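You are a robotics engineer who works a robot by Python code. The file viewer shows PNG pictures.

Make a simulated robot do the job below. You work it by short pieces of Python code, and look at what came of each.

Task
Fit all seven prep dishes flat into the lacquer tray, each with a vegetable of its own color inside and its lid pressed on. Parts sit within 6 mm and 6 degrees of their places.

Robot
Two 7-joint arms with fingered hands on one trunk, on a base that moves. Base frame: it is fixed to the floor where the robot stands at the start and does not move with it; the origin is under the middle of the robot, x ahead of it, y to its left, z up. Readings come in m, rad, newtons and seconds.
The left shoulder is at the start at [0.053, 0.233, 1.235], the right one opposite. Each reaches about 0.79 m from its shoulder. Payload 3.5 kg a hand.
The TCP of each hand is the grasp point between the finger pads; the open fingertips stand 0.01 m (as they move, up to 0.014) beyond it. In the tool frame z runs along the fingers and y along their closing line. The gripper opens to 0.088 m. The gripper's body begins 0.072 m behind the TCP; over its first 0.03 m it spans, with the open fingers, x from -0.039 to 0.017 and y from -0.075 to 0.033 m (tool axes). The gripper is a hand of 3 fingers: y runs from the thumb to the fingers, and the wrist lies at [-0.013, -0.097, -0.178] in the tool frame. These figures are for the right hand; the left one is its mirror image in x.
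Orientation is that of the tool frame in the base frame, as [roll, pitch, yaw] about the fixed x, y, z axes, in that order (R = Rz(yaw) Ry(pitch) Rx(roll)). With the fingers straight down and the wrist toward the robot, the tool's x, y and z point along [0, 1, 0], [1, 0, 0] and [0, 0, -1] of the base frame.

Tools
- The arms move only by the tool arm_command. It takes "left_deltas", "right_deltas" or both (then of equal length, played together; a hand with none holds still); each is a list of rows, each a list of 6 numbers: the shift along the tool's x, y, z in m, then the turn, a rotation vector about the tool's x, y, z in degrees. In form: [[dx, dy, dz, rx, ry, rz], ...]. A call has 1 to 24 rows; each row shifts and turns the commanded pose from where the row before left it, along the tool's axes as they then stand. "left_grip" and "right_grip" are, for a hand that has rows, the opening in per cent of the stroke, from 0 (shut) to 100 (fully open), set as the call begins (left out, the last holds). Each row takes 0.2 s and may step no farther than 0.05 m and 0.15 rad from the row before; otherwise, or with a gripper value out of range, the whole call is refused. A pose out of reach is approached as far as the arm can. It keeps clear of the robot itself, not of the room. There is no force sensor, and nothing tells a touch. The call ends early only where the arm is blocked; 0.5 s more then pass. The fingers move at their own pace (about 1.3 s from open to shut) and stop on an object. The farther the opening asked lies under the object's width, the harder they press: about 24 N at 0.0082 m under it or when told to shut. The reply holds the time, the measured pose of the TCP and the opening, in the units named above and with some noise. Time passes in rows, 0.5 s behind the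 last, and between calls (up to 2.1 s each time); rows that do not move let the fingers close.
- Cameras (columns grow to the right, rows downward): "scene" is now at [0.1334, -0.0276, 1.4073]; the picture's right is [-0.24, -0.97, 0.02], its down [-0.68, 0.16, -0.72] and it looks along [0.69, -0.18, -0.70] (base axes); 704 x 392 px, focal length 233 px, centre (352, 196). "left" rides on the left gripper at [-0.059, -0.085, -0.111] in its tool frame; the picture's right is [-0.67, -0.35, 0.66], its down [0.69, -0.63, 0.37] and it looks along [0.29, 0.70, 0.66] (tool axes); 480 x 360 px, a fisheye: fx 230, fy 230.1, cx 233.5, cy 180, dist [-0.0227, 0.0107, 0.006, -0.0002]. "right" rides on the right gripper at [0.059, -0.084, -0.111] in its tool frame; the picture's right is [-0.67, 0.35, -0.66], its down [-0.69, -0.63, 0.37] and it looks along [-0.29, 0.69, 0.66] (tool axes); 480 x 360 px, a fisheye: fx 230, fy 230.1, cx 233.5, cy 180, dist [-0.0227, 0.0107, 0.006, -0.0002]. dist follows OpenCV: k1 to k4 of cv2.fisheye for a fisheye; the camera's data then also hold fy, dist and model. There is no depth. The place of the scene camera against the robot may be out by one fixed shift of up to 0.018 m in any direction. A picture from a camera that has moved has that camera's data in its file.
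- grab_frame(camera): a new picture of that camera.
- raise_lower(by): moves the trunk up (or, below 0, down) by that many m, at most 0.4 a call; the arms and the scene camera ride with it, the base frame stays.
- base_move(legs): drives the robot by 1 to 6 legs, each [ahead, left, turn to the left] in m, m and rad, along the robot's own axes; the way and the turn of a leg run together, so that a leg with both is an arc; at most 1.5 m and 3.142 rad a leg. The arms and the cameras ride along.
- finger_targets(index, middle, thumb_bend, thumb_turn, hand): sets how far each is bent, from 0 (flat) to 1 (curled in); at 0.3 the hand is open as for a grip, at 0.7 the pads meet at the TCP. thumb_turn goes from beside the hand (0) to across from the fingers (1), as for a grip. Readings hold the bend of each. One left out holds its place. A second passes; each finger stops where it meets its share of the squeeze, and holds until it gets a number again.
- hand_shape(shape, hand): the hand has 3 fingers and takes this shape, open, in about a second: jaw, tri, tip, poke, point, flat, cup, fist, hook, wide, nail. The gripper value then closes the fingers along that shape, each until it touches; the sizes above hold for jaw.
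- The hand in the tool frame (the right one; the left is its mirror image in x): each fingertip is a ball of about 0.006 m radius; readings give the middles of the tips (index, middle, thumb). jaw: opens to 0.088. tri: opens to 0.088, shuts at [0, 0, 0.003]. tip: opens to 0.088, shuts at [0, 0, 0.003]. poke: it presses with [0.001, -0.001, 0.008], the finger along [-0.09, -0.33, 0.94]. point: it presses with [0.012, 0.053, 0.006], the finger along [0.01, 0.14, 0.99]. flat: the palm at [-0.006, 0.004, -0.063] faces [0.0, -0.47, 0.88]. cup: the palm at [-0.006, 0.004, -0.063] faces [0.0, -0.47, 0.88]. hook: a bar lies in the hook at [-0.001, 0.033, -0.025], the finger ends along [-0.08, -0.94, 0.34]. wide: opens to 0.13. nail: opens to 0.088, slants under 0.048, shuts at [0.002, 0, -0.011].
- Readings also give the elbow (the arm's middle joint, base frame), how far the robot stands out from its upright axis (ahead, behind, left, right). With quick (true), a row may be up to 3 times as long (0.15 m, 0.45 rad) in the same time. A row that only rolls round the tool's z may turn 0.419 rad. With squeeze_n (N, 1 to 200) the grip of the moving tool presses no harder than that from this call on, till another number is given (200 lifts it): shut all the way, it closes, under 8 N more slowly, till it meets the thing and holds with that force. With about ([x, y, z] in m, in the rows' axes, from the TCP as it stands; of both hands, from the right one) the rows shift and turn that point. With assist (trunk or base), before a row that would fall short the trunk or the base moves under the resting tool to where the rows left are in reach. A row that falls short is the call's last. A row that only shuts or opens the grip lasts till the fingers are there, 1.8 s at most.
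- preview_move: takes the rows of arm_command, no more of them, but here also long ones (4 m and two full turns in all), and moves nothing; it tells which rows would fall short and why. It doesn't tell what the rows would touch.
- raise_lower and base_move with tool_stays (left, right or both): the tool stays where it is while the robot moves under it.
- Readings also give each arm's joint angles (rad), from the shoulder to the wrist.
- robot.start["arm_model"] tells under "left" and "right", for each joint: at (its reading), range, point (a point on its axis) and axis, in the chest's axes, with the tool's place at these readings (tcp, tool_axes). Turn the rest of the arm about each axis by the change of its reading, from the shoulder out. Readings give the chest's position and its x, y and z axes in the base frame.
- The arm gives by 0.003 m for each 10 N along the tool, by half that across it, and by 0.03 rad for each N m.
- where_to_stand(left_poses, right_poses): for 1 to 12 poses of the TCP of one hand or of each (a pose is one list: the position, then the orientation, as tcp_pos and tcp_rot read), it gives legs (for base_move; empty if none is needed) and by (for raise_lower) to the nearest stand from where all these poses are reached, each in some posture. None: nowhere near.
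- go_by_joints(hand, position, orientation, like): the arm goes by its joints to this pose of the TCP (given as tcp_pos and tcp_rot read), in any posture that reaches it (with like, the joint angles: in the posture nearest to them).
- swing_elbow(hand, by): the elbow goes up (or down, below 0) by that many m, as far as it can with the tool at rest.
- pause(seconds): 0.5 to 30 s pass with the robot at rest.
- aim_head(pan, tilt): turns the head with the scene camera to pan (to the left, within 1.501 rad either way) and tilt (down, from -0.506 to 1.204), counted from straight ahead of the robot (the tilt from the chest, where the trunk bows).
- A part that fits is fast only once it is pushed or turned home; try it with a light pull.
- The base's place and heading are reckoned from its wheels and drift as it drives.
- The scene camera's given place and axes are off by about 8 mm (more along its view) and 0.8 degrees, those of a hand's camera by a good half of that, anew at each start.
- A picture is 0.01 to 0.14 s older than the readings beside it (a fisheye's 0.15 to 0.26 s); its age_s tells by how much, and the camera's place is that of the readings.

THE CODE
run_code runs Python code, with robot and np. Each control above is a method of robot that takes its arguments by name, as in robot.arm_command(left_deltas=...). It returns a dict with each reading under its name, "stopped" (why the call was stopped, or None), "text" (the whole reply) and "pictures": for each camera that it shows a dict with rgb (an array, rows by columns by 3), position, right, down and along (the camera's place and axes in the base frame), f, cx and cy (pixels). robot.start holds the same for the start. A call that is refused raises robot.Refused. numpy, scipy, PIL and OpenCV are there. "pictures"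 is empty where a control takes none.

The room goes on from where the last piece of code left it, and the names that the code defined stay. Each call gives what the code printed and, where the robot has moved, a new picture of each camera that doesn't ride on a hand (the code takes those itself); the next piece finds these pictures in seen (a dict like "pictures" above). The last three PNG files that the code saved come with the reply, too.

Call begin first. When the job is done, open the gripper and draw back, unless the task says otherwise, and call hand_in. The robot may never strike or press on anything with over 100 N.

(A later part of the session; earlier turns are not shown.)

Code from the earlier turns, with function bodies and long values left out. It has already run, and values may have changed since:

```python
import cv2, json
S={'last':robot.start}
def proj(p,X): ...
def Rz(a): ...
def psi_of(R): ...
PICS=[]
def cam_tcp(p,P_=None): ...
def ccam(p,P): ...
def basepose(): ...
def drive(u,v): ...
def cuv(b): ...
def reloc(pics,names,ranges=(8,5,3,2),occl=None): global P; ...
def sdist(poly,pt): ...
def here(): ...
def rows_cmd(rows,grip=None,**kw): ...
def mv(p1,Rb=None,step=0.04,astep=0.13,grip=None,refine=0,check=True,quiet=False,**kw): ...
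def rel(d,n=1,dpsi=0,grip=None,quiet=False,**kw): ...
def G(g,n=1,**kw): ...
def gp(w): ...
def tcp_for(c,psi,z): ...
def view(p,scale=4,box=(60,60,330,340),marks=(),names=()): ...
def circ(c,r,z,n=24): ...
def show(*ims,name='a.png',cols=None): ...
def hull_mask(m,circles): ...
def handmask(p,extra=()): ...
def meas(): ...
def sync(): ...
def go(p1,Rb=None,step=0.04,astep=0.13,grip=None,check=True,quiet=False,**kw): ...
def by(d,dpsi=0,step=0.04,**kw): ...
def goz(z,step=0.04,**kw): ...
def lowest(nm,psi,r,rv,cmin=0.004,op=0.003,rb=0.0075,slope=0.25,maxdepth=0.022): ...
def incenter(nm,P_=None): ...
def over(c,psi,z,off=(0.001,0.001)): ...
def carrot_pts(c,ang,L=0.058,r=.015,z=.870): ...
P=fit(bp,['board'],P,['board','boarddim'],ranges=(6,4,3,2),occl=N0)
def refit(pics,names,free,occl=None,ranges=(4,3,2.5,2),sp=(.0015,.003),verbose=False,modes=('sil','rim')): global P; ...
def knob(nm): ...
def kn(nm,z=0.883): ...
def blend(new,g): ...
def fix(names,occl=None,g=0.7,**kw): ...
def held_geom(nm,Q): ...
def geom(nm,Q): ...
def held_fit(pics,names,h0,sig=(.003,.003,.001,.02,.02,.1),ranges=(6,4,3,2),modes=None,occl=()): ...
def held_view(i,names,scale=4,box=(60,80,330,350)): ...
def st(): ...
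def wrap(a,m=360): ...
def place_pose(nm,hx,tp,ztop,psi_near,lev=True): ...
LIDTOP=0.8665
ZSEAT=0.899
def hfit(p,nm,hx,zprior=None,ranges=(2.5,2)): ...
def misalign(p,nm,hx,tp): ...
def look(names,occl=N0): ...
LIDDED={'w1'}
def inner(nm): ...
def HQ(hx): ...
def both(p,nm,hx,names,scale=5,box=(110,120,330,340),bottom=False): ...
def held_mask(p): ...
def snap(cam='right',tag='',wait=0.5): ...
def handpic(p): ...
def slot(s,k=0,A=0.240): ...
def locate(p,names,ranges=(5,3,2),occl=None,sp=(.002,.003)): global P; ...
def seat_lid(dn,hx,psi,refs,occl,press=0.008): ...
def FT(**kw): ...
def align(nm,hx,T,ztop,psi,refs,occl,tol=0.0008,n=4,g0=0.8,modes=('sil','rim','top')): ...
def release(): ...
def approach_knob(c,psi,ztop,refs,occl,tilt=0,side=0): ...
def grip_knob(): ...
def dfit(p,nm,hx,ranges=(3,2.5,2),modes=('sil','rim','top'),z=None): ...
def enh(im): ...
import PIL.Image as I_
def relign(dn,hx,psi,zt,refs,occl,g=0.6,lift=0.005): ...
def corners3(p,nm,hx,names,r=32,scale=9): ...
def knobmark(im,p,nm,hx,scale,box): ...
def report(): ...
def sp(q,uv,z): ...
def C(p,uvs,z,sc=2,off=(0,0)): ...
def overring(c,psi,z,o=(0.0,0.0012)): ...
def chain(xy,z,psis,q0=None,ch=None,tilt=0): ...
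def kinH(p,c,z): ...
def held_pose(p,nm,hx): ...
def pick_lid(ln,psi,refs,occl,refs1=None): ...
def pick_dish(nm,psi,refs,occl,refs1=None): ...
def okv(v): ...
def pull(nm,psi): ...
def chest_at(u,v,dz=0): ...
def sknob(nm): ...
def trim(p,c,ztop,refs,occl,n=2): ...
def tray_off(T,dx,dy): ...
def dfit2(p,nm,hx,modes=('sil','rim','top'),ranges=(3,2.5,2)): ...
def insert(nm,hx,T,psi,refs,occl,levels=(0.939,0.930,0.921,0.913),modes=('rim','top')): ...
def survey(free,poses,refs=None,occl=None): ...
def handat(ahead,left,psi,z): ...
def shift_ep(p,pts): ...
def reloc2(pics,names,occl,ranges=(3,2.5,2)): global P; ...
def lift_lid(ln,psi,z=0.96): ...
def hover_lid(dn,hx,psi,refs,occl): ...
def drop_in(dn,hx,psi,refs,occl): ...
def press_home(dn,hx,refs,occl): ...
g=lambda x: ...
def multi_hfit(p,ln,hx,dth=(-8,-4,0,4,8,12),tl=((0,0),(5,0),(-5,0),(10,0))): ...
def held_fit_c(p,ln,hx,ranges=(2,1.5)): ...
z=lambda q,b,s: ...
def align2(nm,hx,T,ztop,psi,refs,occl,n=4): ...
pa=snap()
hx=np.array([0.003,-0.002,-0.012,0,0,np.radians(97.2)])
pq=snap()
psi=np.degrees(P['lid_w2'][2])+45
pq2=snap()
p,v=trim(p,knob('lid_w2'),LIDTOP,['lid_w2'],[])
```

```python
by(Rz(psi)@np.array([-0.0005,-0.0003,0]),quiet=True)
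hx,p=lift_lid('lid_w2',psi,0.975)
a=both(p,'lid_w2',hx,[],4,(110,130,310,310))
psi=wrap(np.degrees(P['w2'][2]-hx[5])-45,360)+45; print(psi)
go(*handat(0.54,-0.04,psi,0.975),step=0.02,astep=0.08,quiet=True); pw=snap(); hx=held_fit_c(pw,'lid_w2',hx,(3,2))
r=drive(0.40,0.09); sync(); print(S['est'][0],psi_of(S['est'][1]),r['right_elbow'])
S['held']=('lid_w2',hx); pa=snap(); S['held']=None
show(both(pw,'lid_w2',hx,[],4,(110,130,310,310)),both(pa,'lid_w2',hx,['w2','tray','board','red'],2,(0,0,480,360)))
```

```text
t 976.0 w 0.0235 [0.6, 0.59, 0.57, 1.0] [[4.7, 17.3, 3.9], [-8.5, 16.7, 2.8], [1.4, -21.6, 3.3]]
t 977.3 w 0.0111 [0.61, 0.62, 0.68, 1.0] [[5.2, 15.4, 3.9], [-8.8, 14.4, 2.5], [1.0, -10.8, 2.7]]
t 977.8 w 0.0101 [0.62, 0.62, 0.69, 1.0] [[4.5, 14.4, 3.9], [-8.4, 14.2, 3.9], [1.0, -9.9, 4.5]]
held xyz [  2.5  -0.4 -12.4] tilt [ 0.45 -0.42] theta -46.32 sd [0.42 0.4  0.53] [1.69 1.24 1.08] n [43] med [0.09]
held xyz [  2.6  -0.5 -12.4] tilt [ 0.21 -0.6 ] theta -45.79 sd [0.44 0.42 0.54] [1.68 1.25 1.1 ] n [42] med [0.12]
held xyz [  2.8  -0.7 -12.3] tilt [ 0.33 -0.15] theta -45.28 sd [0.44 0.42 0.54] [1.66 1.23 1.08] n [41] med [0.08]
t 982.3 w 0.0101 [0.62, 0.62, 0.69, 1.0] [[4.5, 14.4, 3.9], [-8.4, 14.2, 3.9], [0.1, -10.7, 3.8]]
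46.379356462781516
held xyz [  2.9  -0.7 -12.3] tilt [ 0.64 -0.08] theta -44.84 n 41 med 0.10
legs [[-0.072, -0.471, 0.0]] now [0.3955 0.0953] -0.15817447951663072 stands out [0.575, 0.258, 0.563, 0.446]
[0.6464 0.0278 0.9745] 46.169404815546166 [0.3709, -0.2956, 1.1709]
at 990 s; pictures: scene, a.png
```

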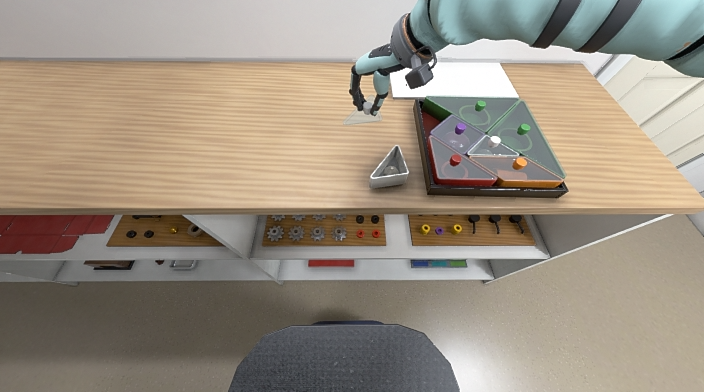

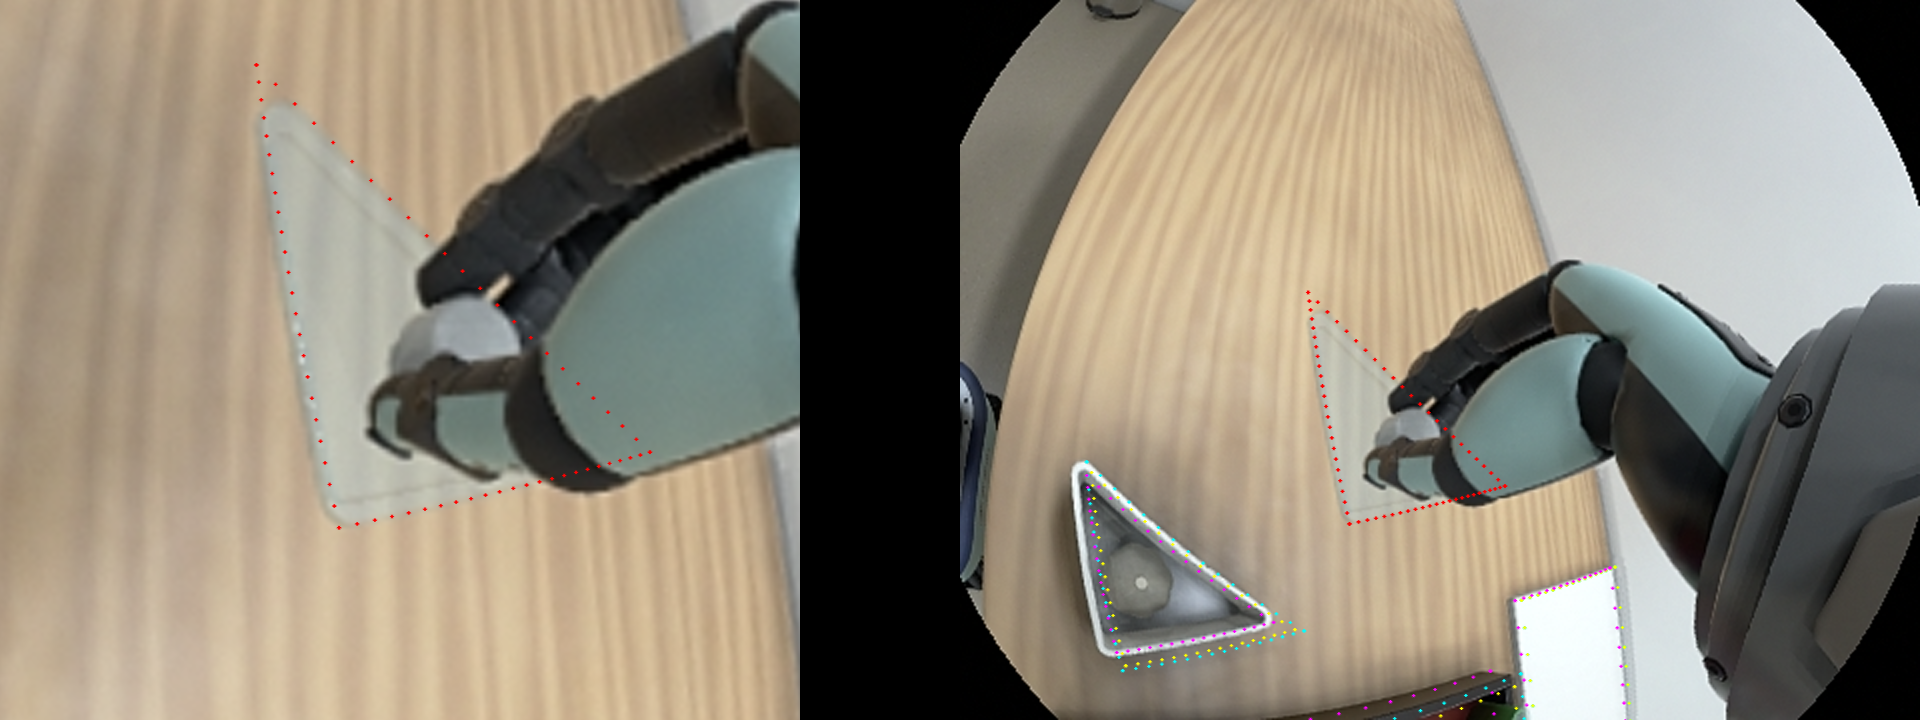

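```python
V=geom('w2',P); n=len(V)//6; print(V[n:2*n])
shift_ep(pa,[(((1101-960)/2,659/2),0.897,V[n][:2])]); sync()
go(*over(knob('w2')+[0.07,-0.07],psi,0.975),step=0.02,quiet=True); S['held']=('lid_w2',hx); pb=snap()
OC2=['tray','w1','pur','g1','g2','org','red','w2']; RW=['w2','tray','red','pur','g1','board','w1']
reloc([pa,pb],RW,occl=OC2,ranges=(7,4,3,2)); sync(); print(cuv(basepose()),basepose()[2])
go(*over(knob('w2')+[0.06,0.03],psi,0.945),step=0.02,quiet=True); pc=fix(RW,occl=OC2,g=0.7); S['held']=None
refit([pa,pb,pc],RW,['w2'],occl=OC2); hx=held_fit_c(snap(),'lid_w2',hx,(2.5,2))
show(both(pb,'lid_w2',hx,RW,2,(0,0,480,360)),both(pc,'lid_w2',hx,RW,3,(0,120,320,360)))
```

```text
[[ 0.5514 -0.0405  0.8619]
 [ 0.6316 -0.039   0.8619]
 [ 0.5498  0.0397  0.8619]]
shift mm [ 7.  -5.1]
ep9 [0.0296 0.0248 0.0565] n [127, 251] med [0.24, 0.27]
[0.389  0.0861] -0.1485387662166621
vis [0.6357 0.0149 0.9448] psi 46.59 corr [ 1.2  1.2 -0.4] [ 0.03 -0.08 -0.04] vs est [ 1.1  0.4 -0.4] n 150 med 0.22
w2 [ 0.578  -0.0132  0.0196] moved [ 0.2 -0.1] 0.0 deg sd [0.4 0.3 3.2]
n [126, 250, 150] med [0.16, 0.18, 0.22]
held xyz [  2.8  -0.2 -12.2] tilt [ 1.07 -0.85] theta -43.95 n 41 med 0.27
at 995 s; pictures: scene, a.png
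```

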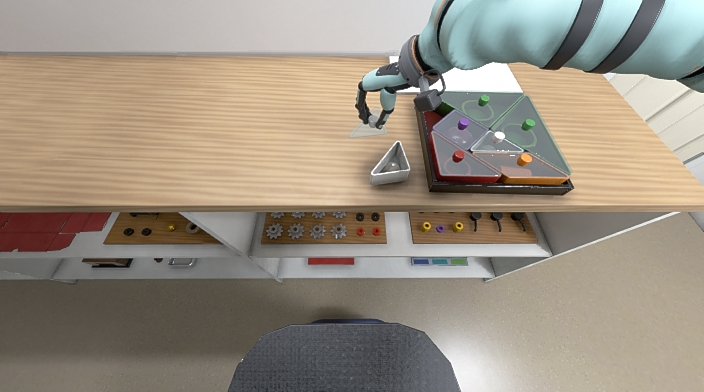

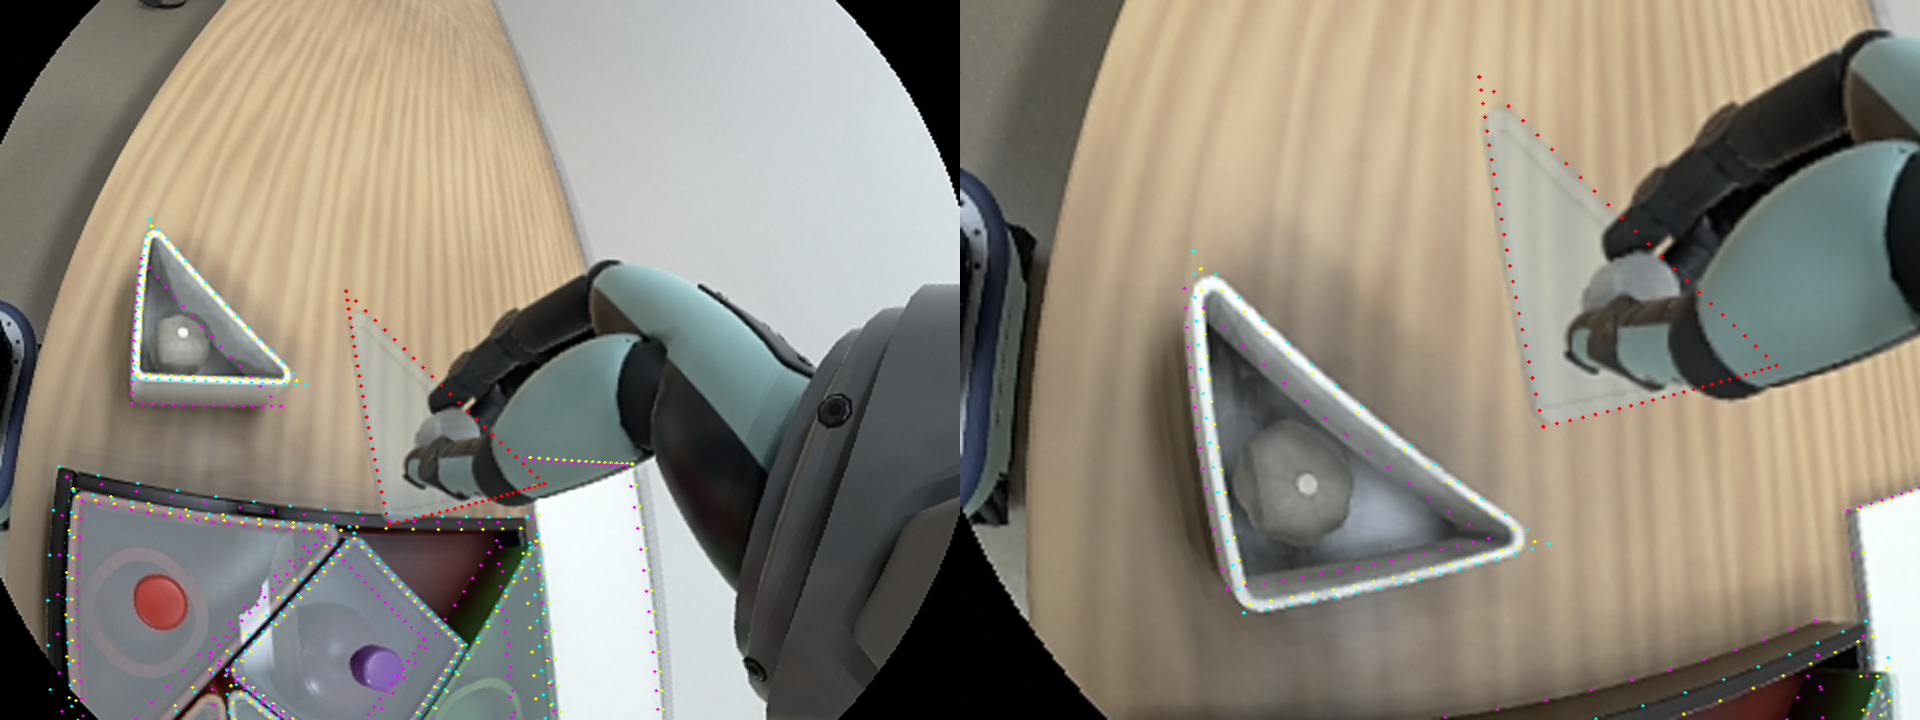

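```python
h=np.array([0.0027,-0.0006,-0.0123,0,0,np.radians(-45.3)])
for q in (pw,PICS[-1]): hx=held_fit([q],['lid_w2'],h,(0.001,0.001,0.0005,0.005,0.005,0.05),ranges=(2.5,2,1.5),modes=('grad',))
psi=np.degrees(P['w2'][2]-hx[5]); print(psi)
p=hover_lid('w2',hx,psi,RW,OC2)
I_.fromarray(np.hstack([both(p,'lid_w2',hx,['w2'],7,(150,130,280,280)),cv2.resize(p['rgb'][130:280,150:280],None,fx=7,fy=7,interpolation=cv2.INTER_CUBIC)])).save('a.png')
```

```text
held xyz [  2.9  -0.7 -12.2] tilt [ 0.02 -0.  ] theta -45.35 sd [0.4  0.31 0.44] [0.28 0.28 0.7 ] n [41] med [0.11]
held xyz [  2.6   0.3 -12.2] tilt [ 0.01 -0.05] theta -45.52 sd [0.53 0.42 0.46] [0.29 0.28 0.66] n [42] med [0.24]
46.64711758402871
vis [ 0.572  -0.0185  0.9303] psi 46.62 corr [ 0.8 -0.1  0.3] [0.08 0.04 0.03] vs est [ 0.6 -0.1  0.1] n 166 med 0.24
  part vs target: dxy mm [-1.   0.3] top z 0.9182 dth -0.03 tilt [ 0.  -0.4]
vis [ 0.5732 -0.0178  0.9175] psi 46.67 corr [-0.1  0.8  0.5] [0.07 0.02 0.06] vs est [0.1 0.9 0.8] n 152 med 0.21
held xyz [  3.    0.2 -12.3] tilt [-0.61  0.92] theta -46.80 sd [0.55 0.54 0.54] [1.79 1.4  1.24] n [42] med [0.22]
  part vs target: dxy mm [0.1 0.9] top z 0.9053 dth 0.02 tilt [0.2 0.2]
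vis [ 0.5732 -0.0181  0.917 ] psi 46.57 corr [ 1.6 -0.7  1.5] [ 0.04 -0.    0.03] vs est [0.1 0.7 0.3] n 151 med 0.28
held xyz [  2.3  -0.7 -12.2] tilt [-0.07  0.07] theta -46.13 sd [0.45 0.44 0.54] [1.82 1.31 1.15] n [41] med [0.14]
  part vs target: dxy mm [0.1 0.6] top z 0.9047 dth -0.07 tilt [0.2 0.2]
at 999 s; pictures: scene, a.png
```

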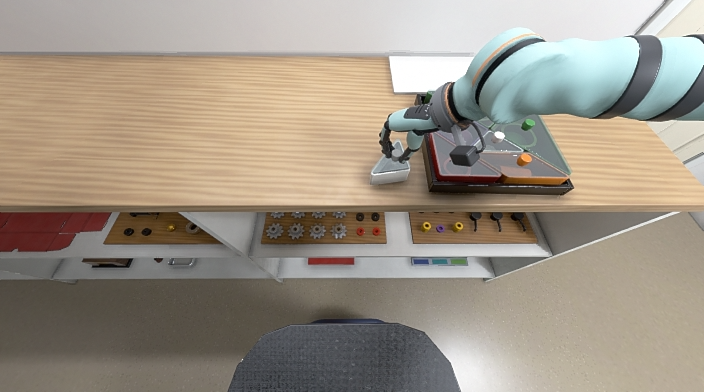

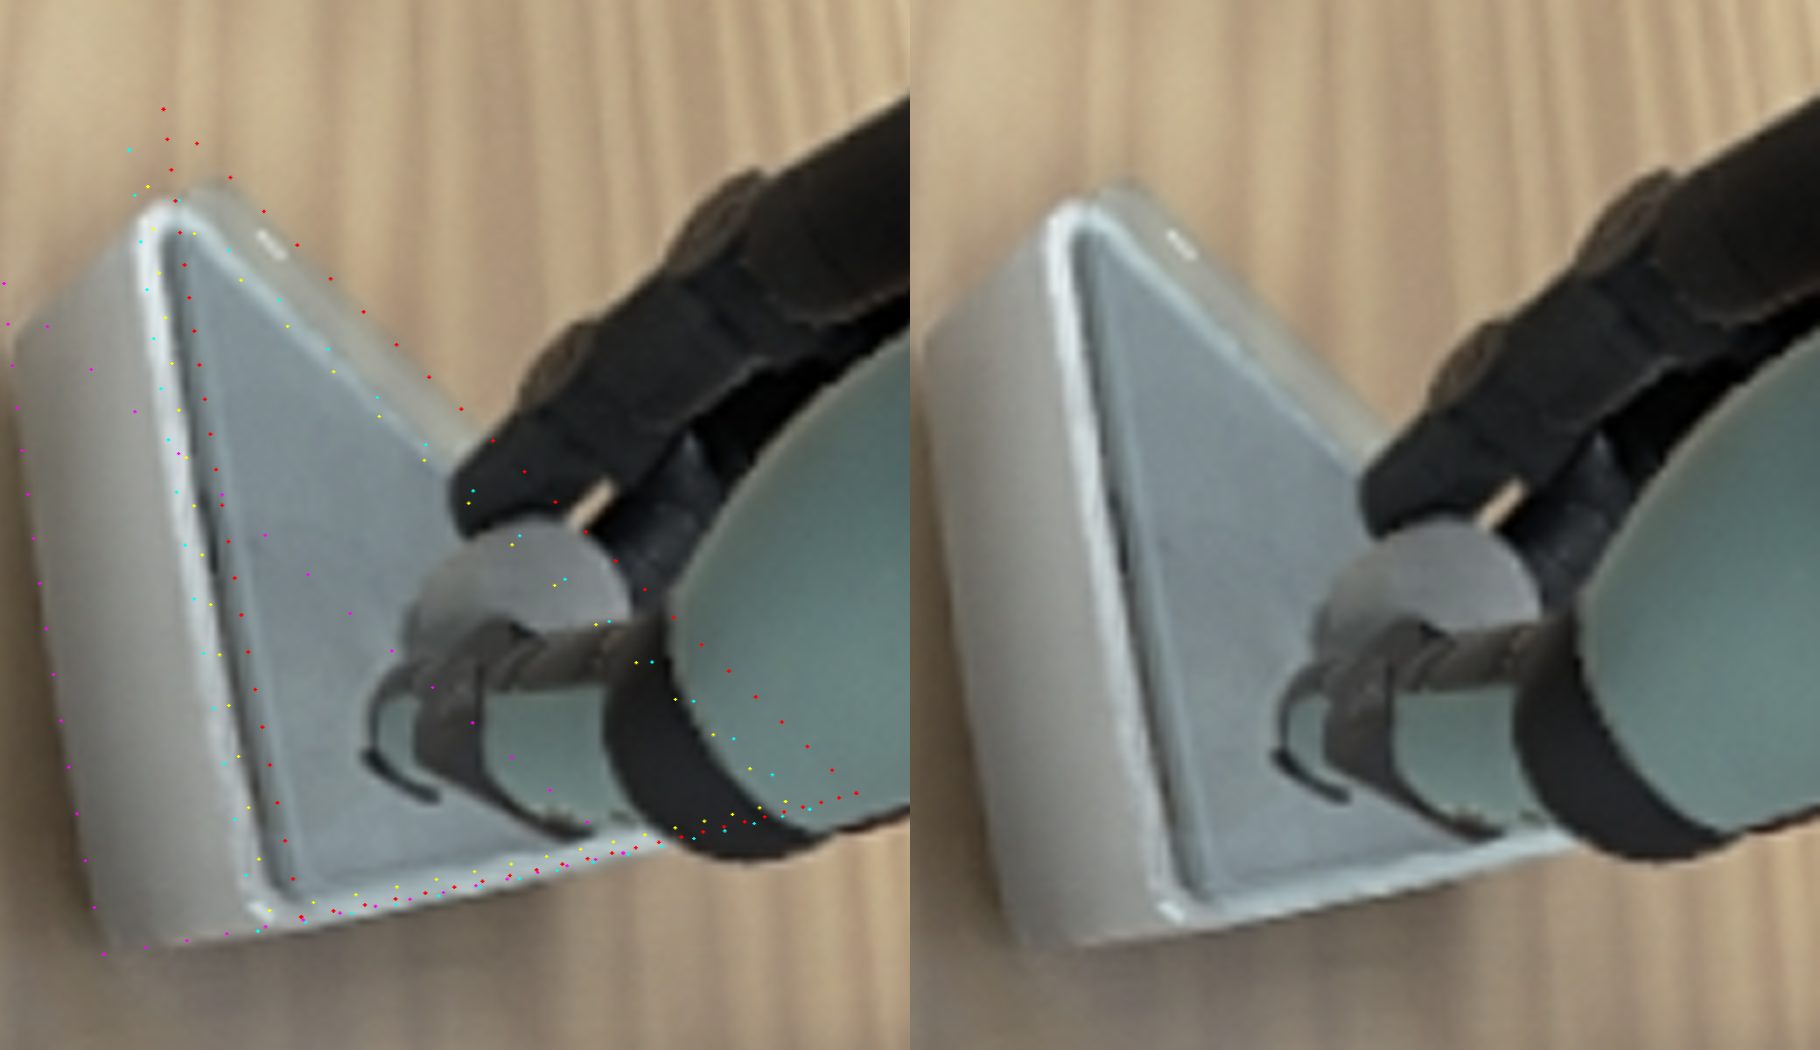

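```python
hx=np.array([0.0026,-0.0005,-0.0122,0,0,np.radians(-45.7)])
go(*place_pose('lid_w2',hx,P['w2'],0.9045,psi),quiet=True)
by([0,0,-0.0055],step=0.002,quiet=True); LIDDED.add('w2'); q1=look(RW,OC2); misalign(q1,'lid_w2',hx,P['w2'])
by([0,0,-0.003],step=0.002,quiet=True); q2=look(RW,OC2)
zz=lambda q:cv2.resize(q['rgb'][130:280,150:280],None,fx=7,fy=7,interpolation=cv2.INTER_CUBIC)
I_.fromarray(np.hstack([zz(q1),zz(q2)])).save('a.png')
```

```text
vis [ 0.5719 -0.0177  0.9132] psi 46.76 corr [-0.3 -0.8  0.3] [-0.06  0.01  0.17] vs est [-0.6  0.5  2. ] n 146 med 0.35
   cmd z 0.9112  give 2.0 mm
  part vs target: dxy mm [-0.7  0.4] top z 0.9010 dth -0.07 tilt [0.2 0.4]
vis [ 0.5717 -0.0176  0.9123] psi 46.79 corr [-0.6  0.3  0.6] [-0.04  0.01  0.18] vs est [-0.8  0.6  4.1] n 139 med 0.32
   cmd z 0.9082  give 4.1 mm
at 1002 s; pictures: scene, a.png
```

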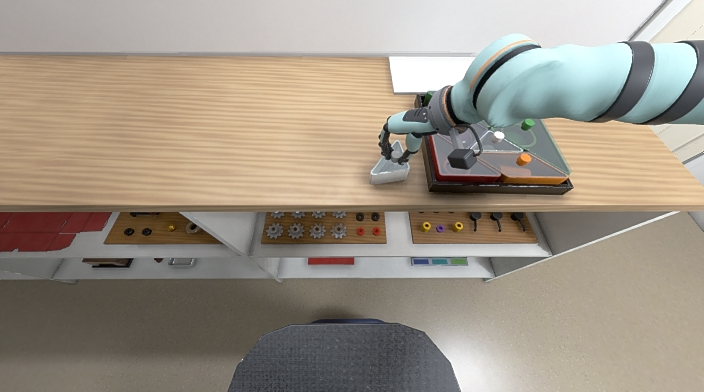

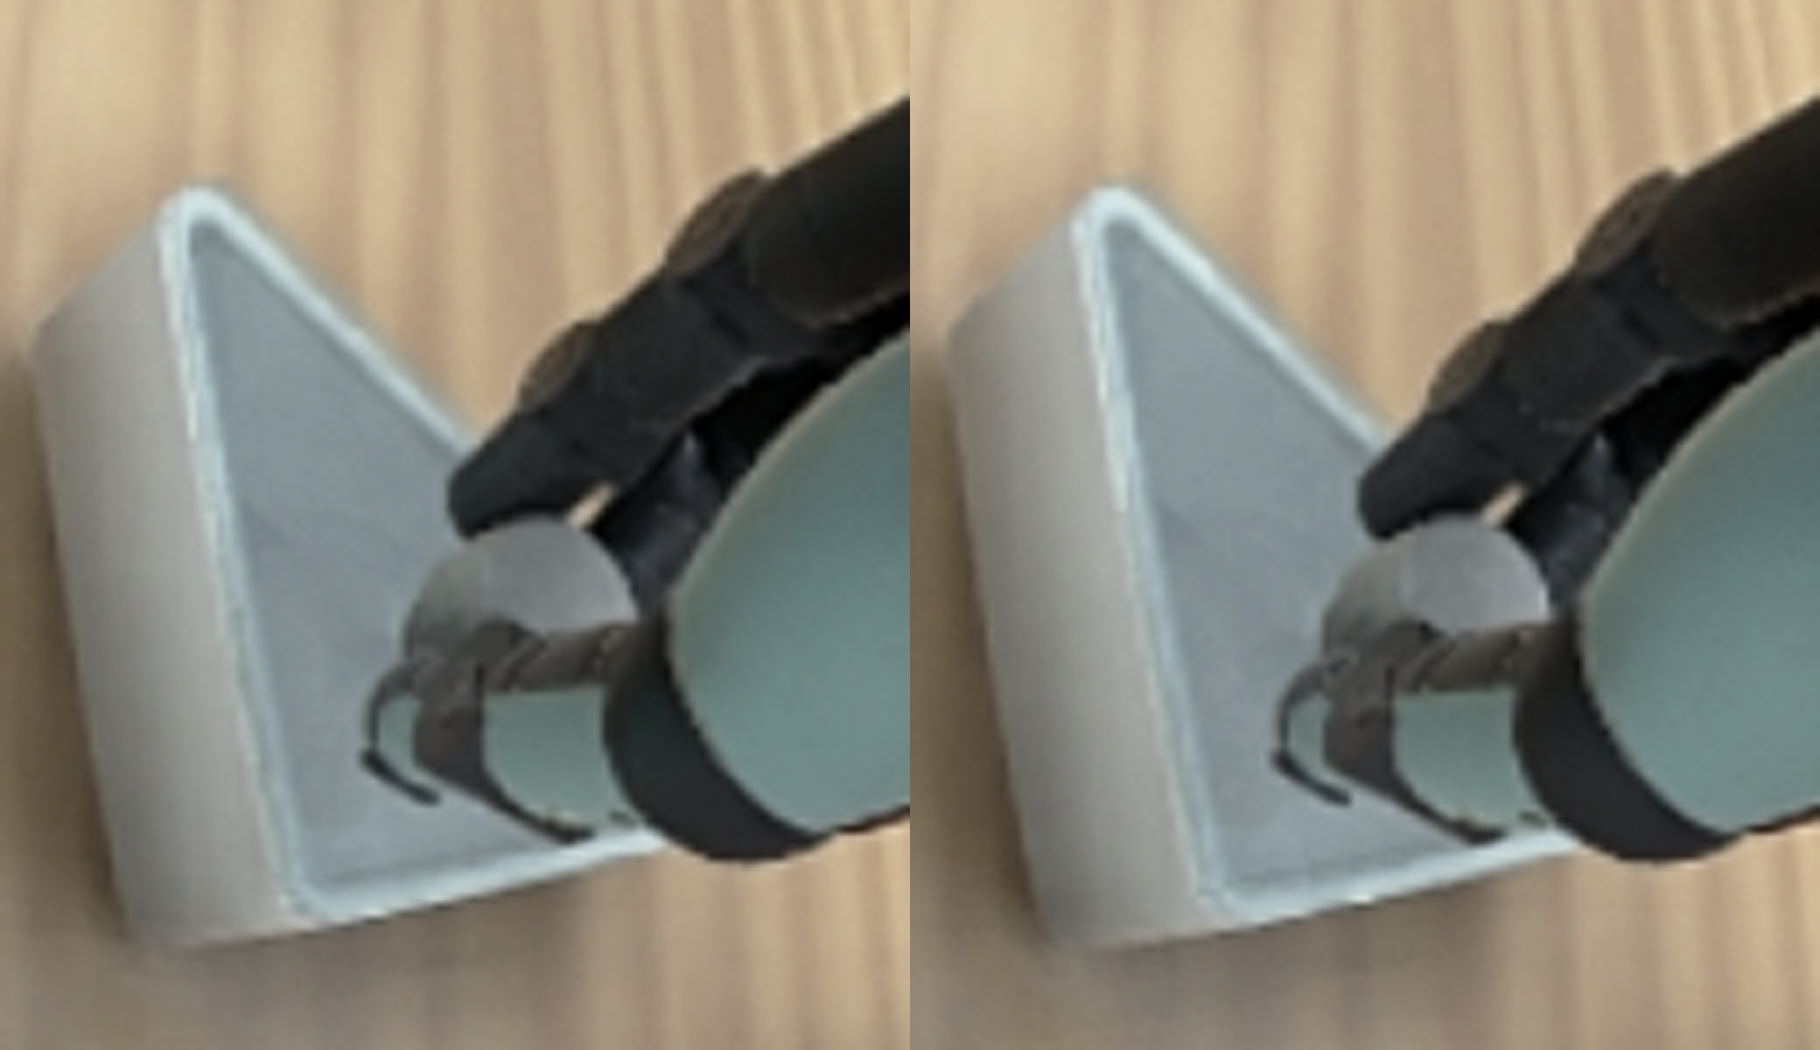

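```python
p=press_home('w2',hx,RW,OC2)
psi=46
p,v=pick_dish('w2',psi,RW,OC2); p,v=trim(p,knob('w2'),ZSEAT,RW,OC2); print(p['tcp'][0])
show(view(p,6,(130,130,310,310),marks=[circ(knob('w2'),.009,ZSEAT+.017)],names=['w2']))
```

```text
vis [ 0.5715 -0.0172  0.9117] psi 46.83 corr [-0.4 -0.4  0.4] [-0.02  0.01  0.13] vs est [-1.   1.   7.5] n 144 med 0.31
   cmd z 0.9042  give 7.5 mm
vis [ 0.5713 -0.0171  0.9116] psi 46.81 corr [-0.6  1.1  0.3] [-0.06  0.01  0.24] vs est [-1.2  1.1 11.4] n 142 med 0.29
   cmd z 0.9002  give 11.4 mm
t 1004.7 w 0.0104 [0.62, 0.63, 0.68, 1.0] [[3.8, 14.1, 3.6], [-8.8, 14.2, 3.2], [-0.1, -11.0, 2.5]]
vis [ 0.5714 -0.0187  0.913 ] psi 46.85 corr [-1.7  0.7  0.8] [-0.06  0.03  0.23] vs est [-1.1 -0.5  1.8] n 149 med 0.30
   cmd z 0.9112  give 1.8 mm
t 1008.0 w 0.0246 [0.6, 0.61, 0.58, 1.0] [[3.9, 15.7, 4.4], [-8.9, 16.0, 3.9], [-1.1, -22.8, 2.9]]
t 1009.3 w 0.0352 [0.53, 0.55, 0.53, 1.0] [[5.4, 23.6, 3.9], [-10.1, 21.7, 3.5], [-2.2, -25.8, 2.8]]
vis [ 0.571  -0.0188  0.9698] psi 46.70 corr [-0.6 -0.6  0.3] [-0.06  0.02 -0.03] vs est [-1.5 -0.6 -0.2] n 135 med 0.32
w2 [ 0.582  -0.0106 -0.0286] moved [4.  2.6] -2.8 deg sd [ 0.5  0.5 10.1]
n [172] med [0.17]
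go [ 0.5785 -0.0125  0.97  ] psi 46.0 read-err [ 1.7 -0.2 -0.1] [0.06 0.04 0.12] w 0.0356 elb 1.17
vis [ 0.58   -0.0132  0.9694] psi 46.22 corr [ 0.9 -0.3 -0.5] [-0.07 -0.06  0.05] vs est [ 1.5 -0.7 -0.6] n 190 med 0.19
w2 [ 0.5825 -0.0109 -0.0354] moved [ 0.5 -0.2] -0.4 deg sd [ 0.5  0.5 10. ]
n [189] med [0.16]
vis [ 0.5776 -0.014   0.9413] psi 46.17 corr [ 1.   0.1 -1.1] [ 0.01 -0.03  0.07] vs est [ 0.4  0.8 -0.2] n 169 med 0.21
vis [ 0.5764 -0.0145  0.9281] psi 45.75 corr [ 1.1 -0.2 -0.8] [ 0.01 -0.01  0.05] vs est [-0.8  0.3 -0.4] n 156 med 0.20
vis [ 0.5768 -0.015   0.9122] psi 45.79 corr [-0.2 -0.1  1.2] [-0.   -0.    0.14] vs est [-0.4 -0.1  0.7] n 140 med 0.27
knob in H [  2.2  -1.  -13.2]
knob in H [  2.2  -1.  -13.2]
[ 0.5758 -0.0151  0.9119]
at 1017 s; pictures: scene, b.png, a.png
```

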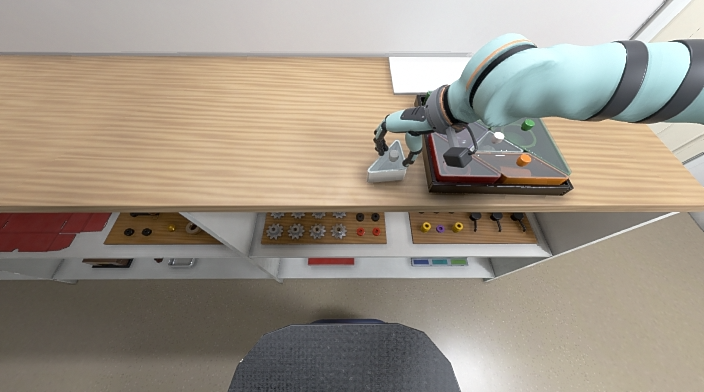

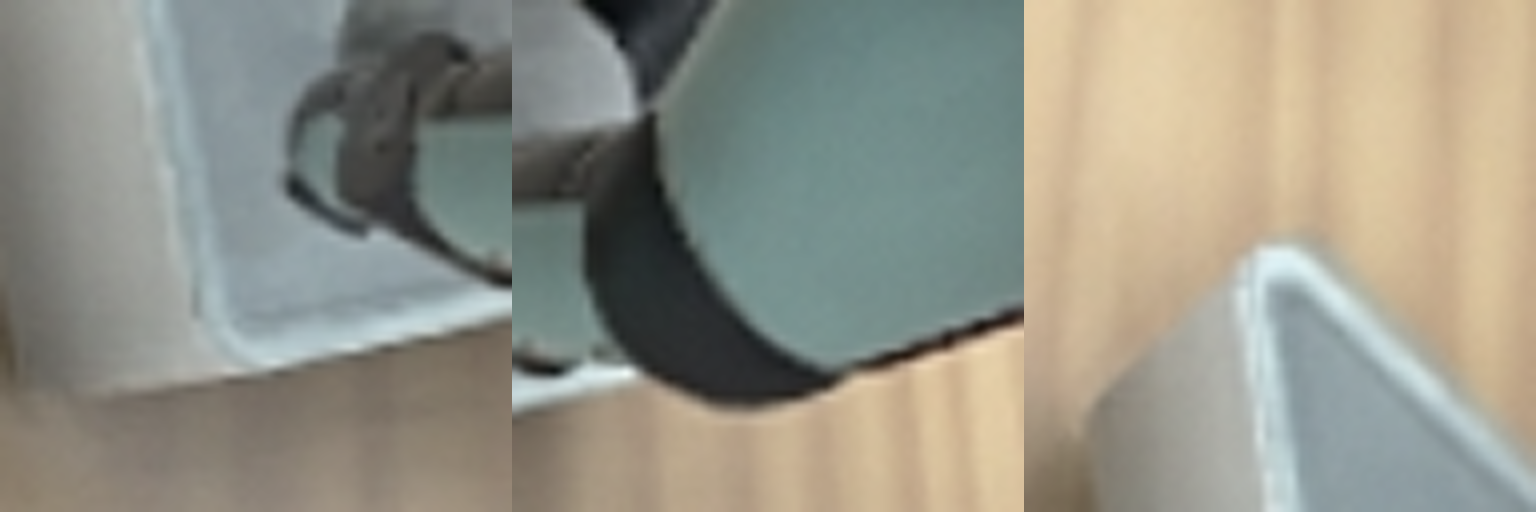

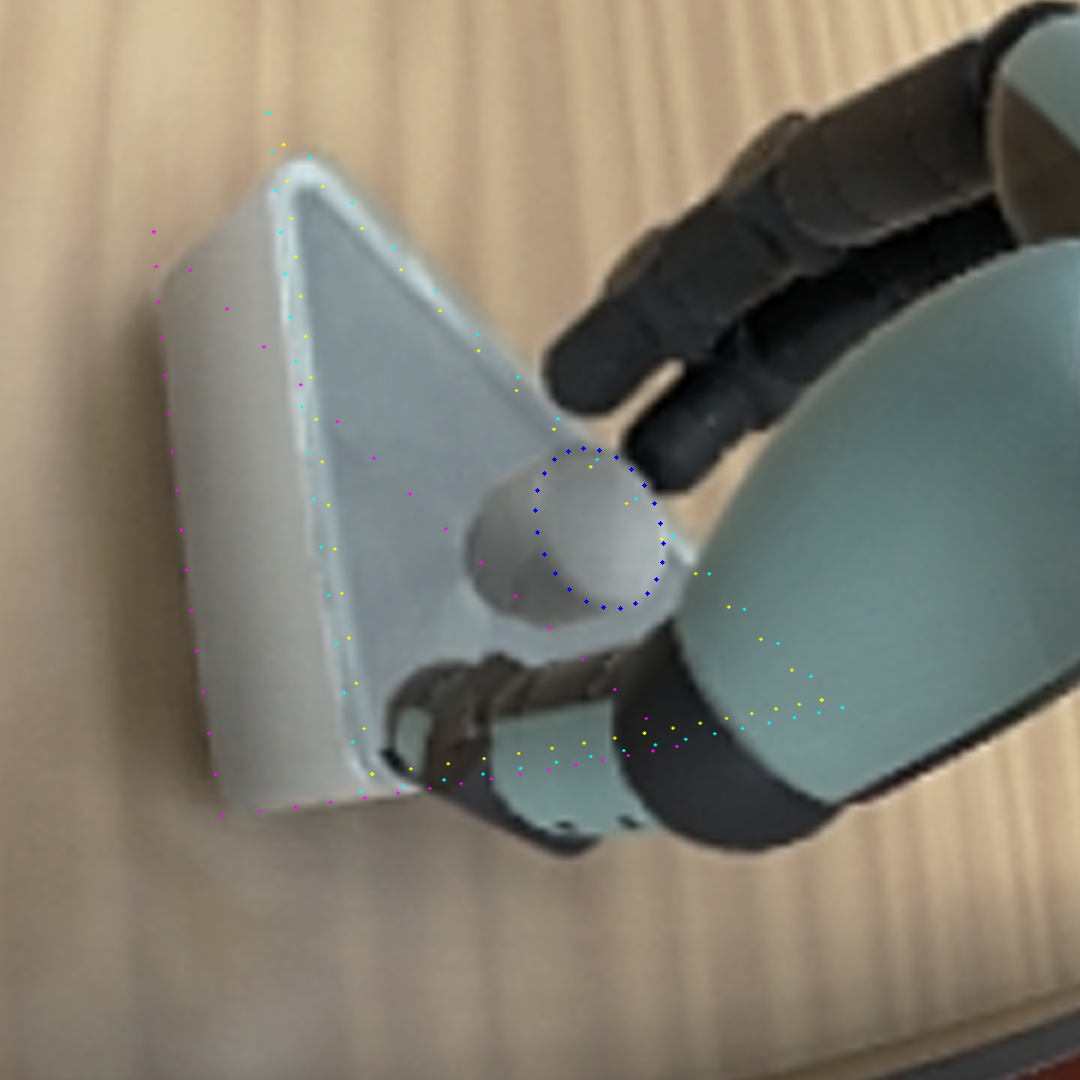

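```python
by([0,0,-0.0005],quiet=True); hx,ims=pull('w2',psi)
q=PICS[-1]; show(both(PICS[-3],'w2',hx,[],6,(140,130,290,290),True),both(q,'w2',hx,[],6,(140,130,290,290),True))
```

```text
t 1018.3 w 0.0238 [0.6, 0.6, 0.57, 1.0] [[5.6, 16.9, 3.3], [-9.6, 17.3, 3.2], [0.3, -21.1, 2.8]]
t 1019.6 w 0.0112 [0.61, 0.63, 0.67, 1.0] [[4.5, 15.2, 4.1], [-9.1, 13.8, 3.1], [-0.3, -9.9, 2.9]]
t 1020.1 w 0.0113 [0.62, 0.63, 0.67, 1.0] [[5.1, 14.7, 2.8], [-8.9, 14.6, 4.3], [0.4, -10.3, 3.1]]
held xyz [  2.4  -0.3 -12.5] tilt [-0.72 -0.7 ] theta -47.14 sd [0.5 0.5 0.7] [0.9 1.2 1. ] n 48 med 0.42
held xyz [  1.9   0.3 -12.6] tilt [-0.52 -0.89] theta -47.25 sd [0.5 0.4 0.7] [0.9 1.  1. ] n 46 med 0.25
held xyz [  1.9   0.3 -12.6] tilt [-0.48 -0.92] theta -47.12 sd [0.5 0.4 0.7] [0.9 1.  0.9] n 46 med 0.20
t 1023.3 w 0.0113 [0.62, 0.62, 0.67, 1.0] [[5.1, 14.7, 2.8], [-8.9, 14.6, 4.3], [0.4, -10.3, 3.1]]
at 1023 s; pictures: scene, a.png
```

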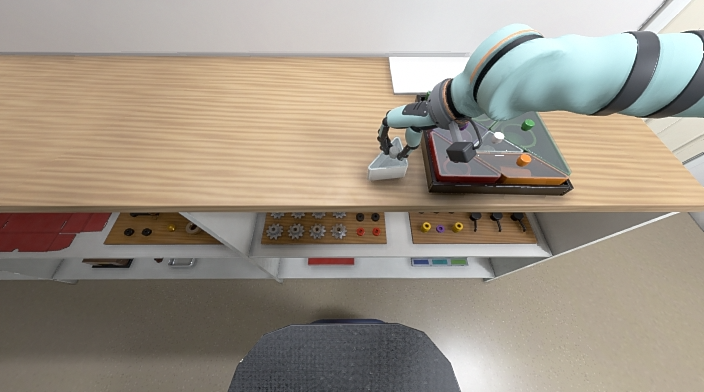

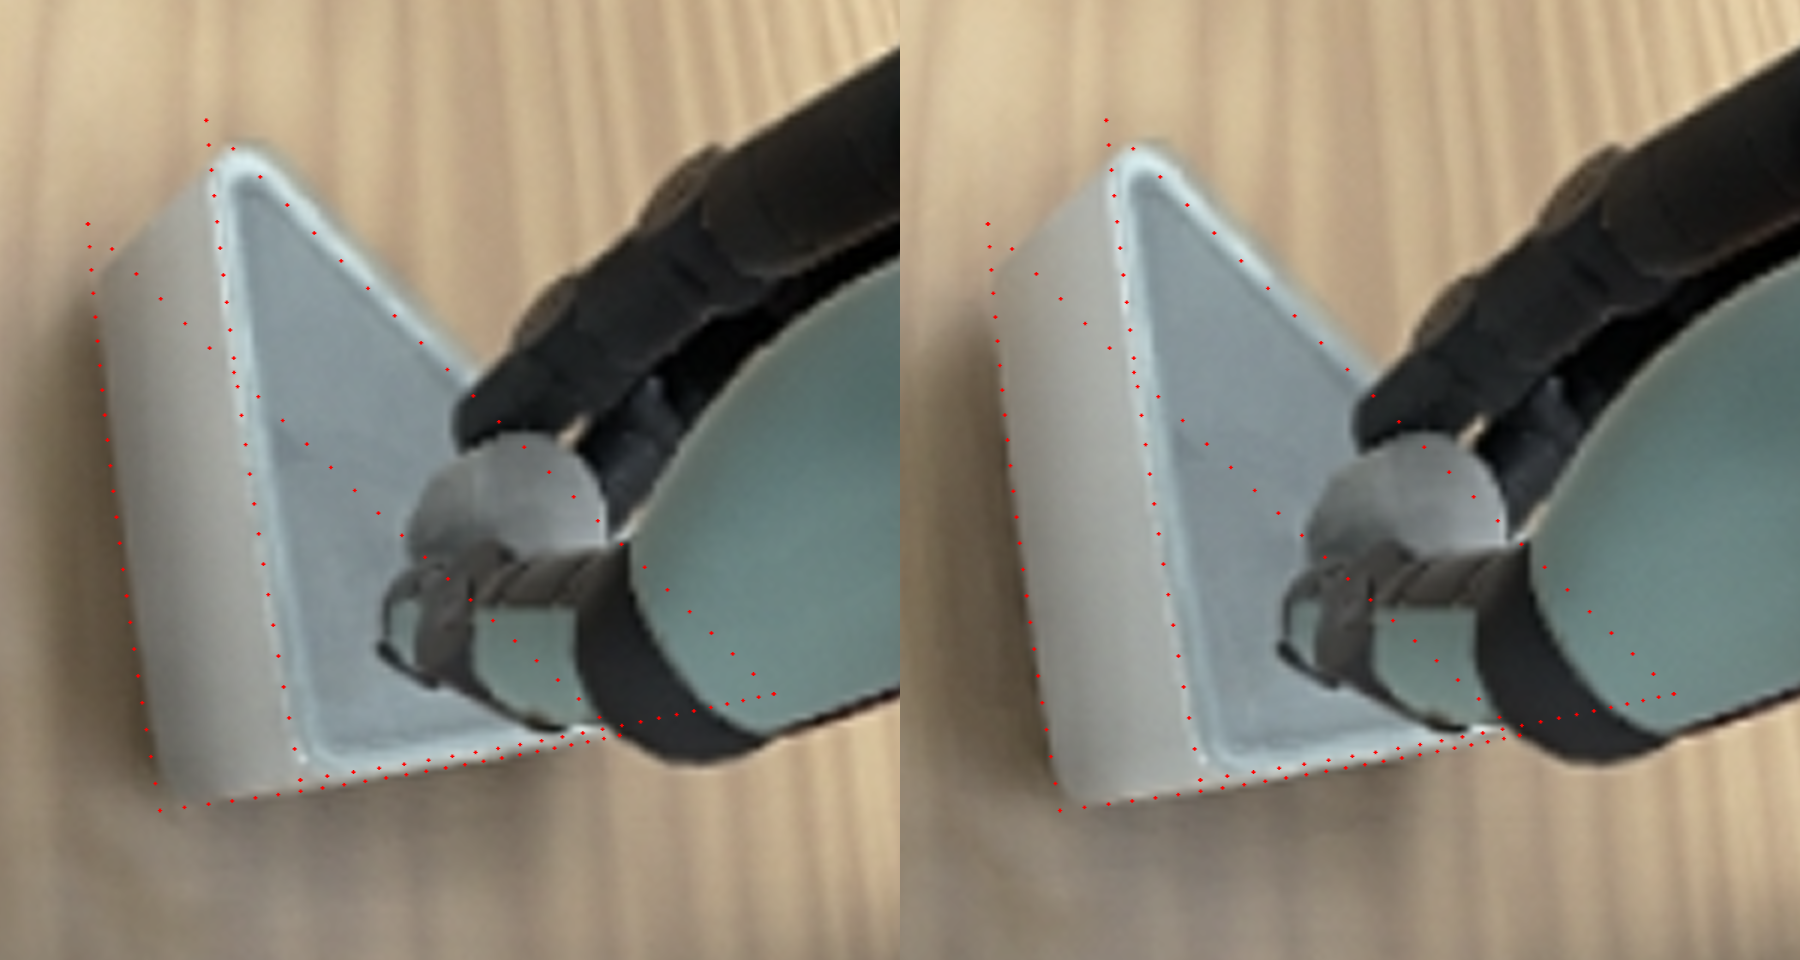

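```python
goz(0.945,step=0.007,quiet=True); goz(0.985,step=0.012,quiet=True)
pw=snap(); V=geom('w2',HQ(np.array([0,0,-0.0125,0,0,0]))); print((V*1000).round(1))
def rings(p,nm,hx,scale=8,box=(145,135,265,275),which=((0,(0,255,255)),(1,(255,0,255)),(4,(255,0,0)),(5,(0,0,255)))):
    im=cv2.resize(p['rgb'],None,fx=scale,fy=scale,interpolation=cv2.INTER_CUBIC); Q=HQ(hx); V=geom(nm,Q); n=len(V)//6; c=ccam(handpic(p),Q)
    for o,col in which:
        for i in range(n):
            for u in (proj(c,V[o*n+i]+np.linspace(0,1,20)[:,None]*(V[o*n+(i+1)%n]-V[o*n+i]))+.5)*scale-.5: cv2.circle(im,(int(u[0]*16),int(u[1]*16)),24,col,-1,cv2.LINE_AA,4)
    return im[box[1]*scale:box[3]*scale,box[0]*scale:box[2]*scale]
h2=np.array([0.0026,-0.0005,-0.0125,0,0,np.radians(-47.5)]); h2=dfit2(pw,'w2',h2,ranges=(2,1.5))
I_.fromarray(np.hstack([rings(pw,'w2',hx),rings(pw,'w2',h2)])).save('a.png')
```

```text
[[-23.5 -23.5 -14.5]
 [ 56.8 -23.5 -14.5]
 [-23.5  56.8 -14.5]
 [-23.5 -23.5 -49.5]
 [ 56.8 -23.5 -49.5]
 [-23.5  56.8 -49.5]
 [-21.8 -21.8 -14.5]
 [ 52.6 -21.8 -14.5]
 [-21.8  52.6 -14.5]
 [-21.8 -21.8 -46.5]
 [ 52.6 -21.8 -46.5]
 [-21.8  52.6 -46.5]
 [-22.7 -22.7 -14.5]
 [ 54.7 -22.7 -14.5]
 [-22.7  54.7 -14.5]
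 [-23.5 -23.5 -12.5]
 [ 56.8 -23.5 -12.5]
 [-23.5  56.8 -12.5]]
held xyz [  2.6  -0.5 -12.4] tilt [0.89 0.47] theta -46.42 n 44 med 0.28
at 1026 s; pictures: scene, a.png
```

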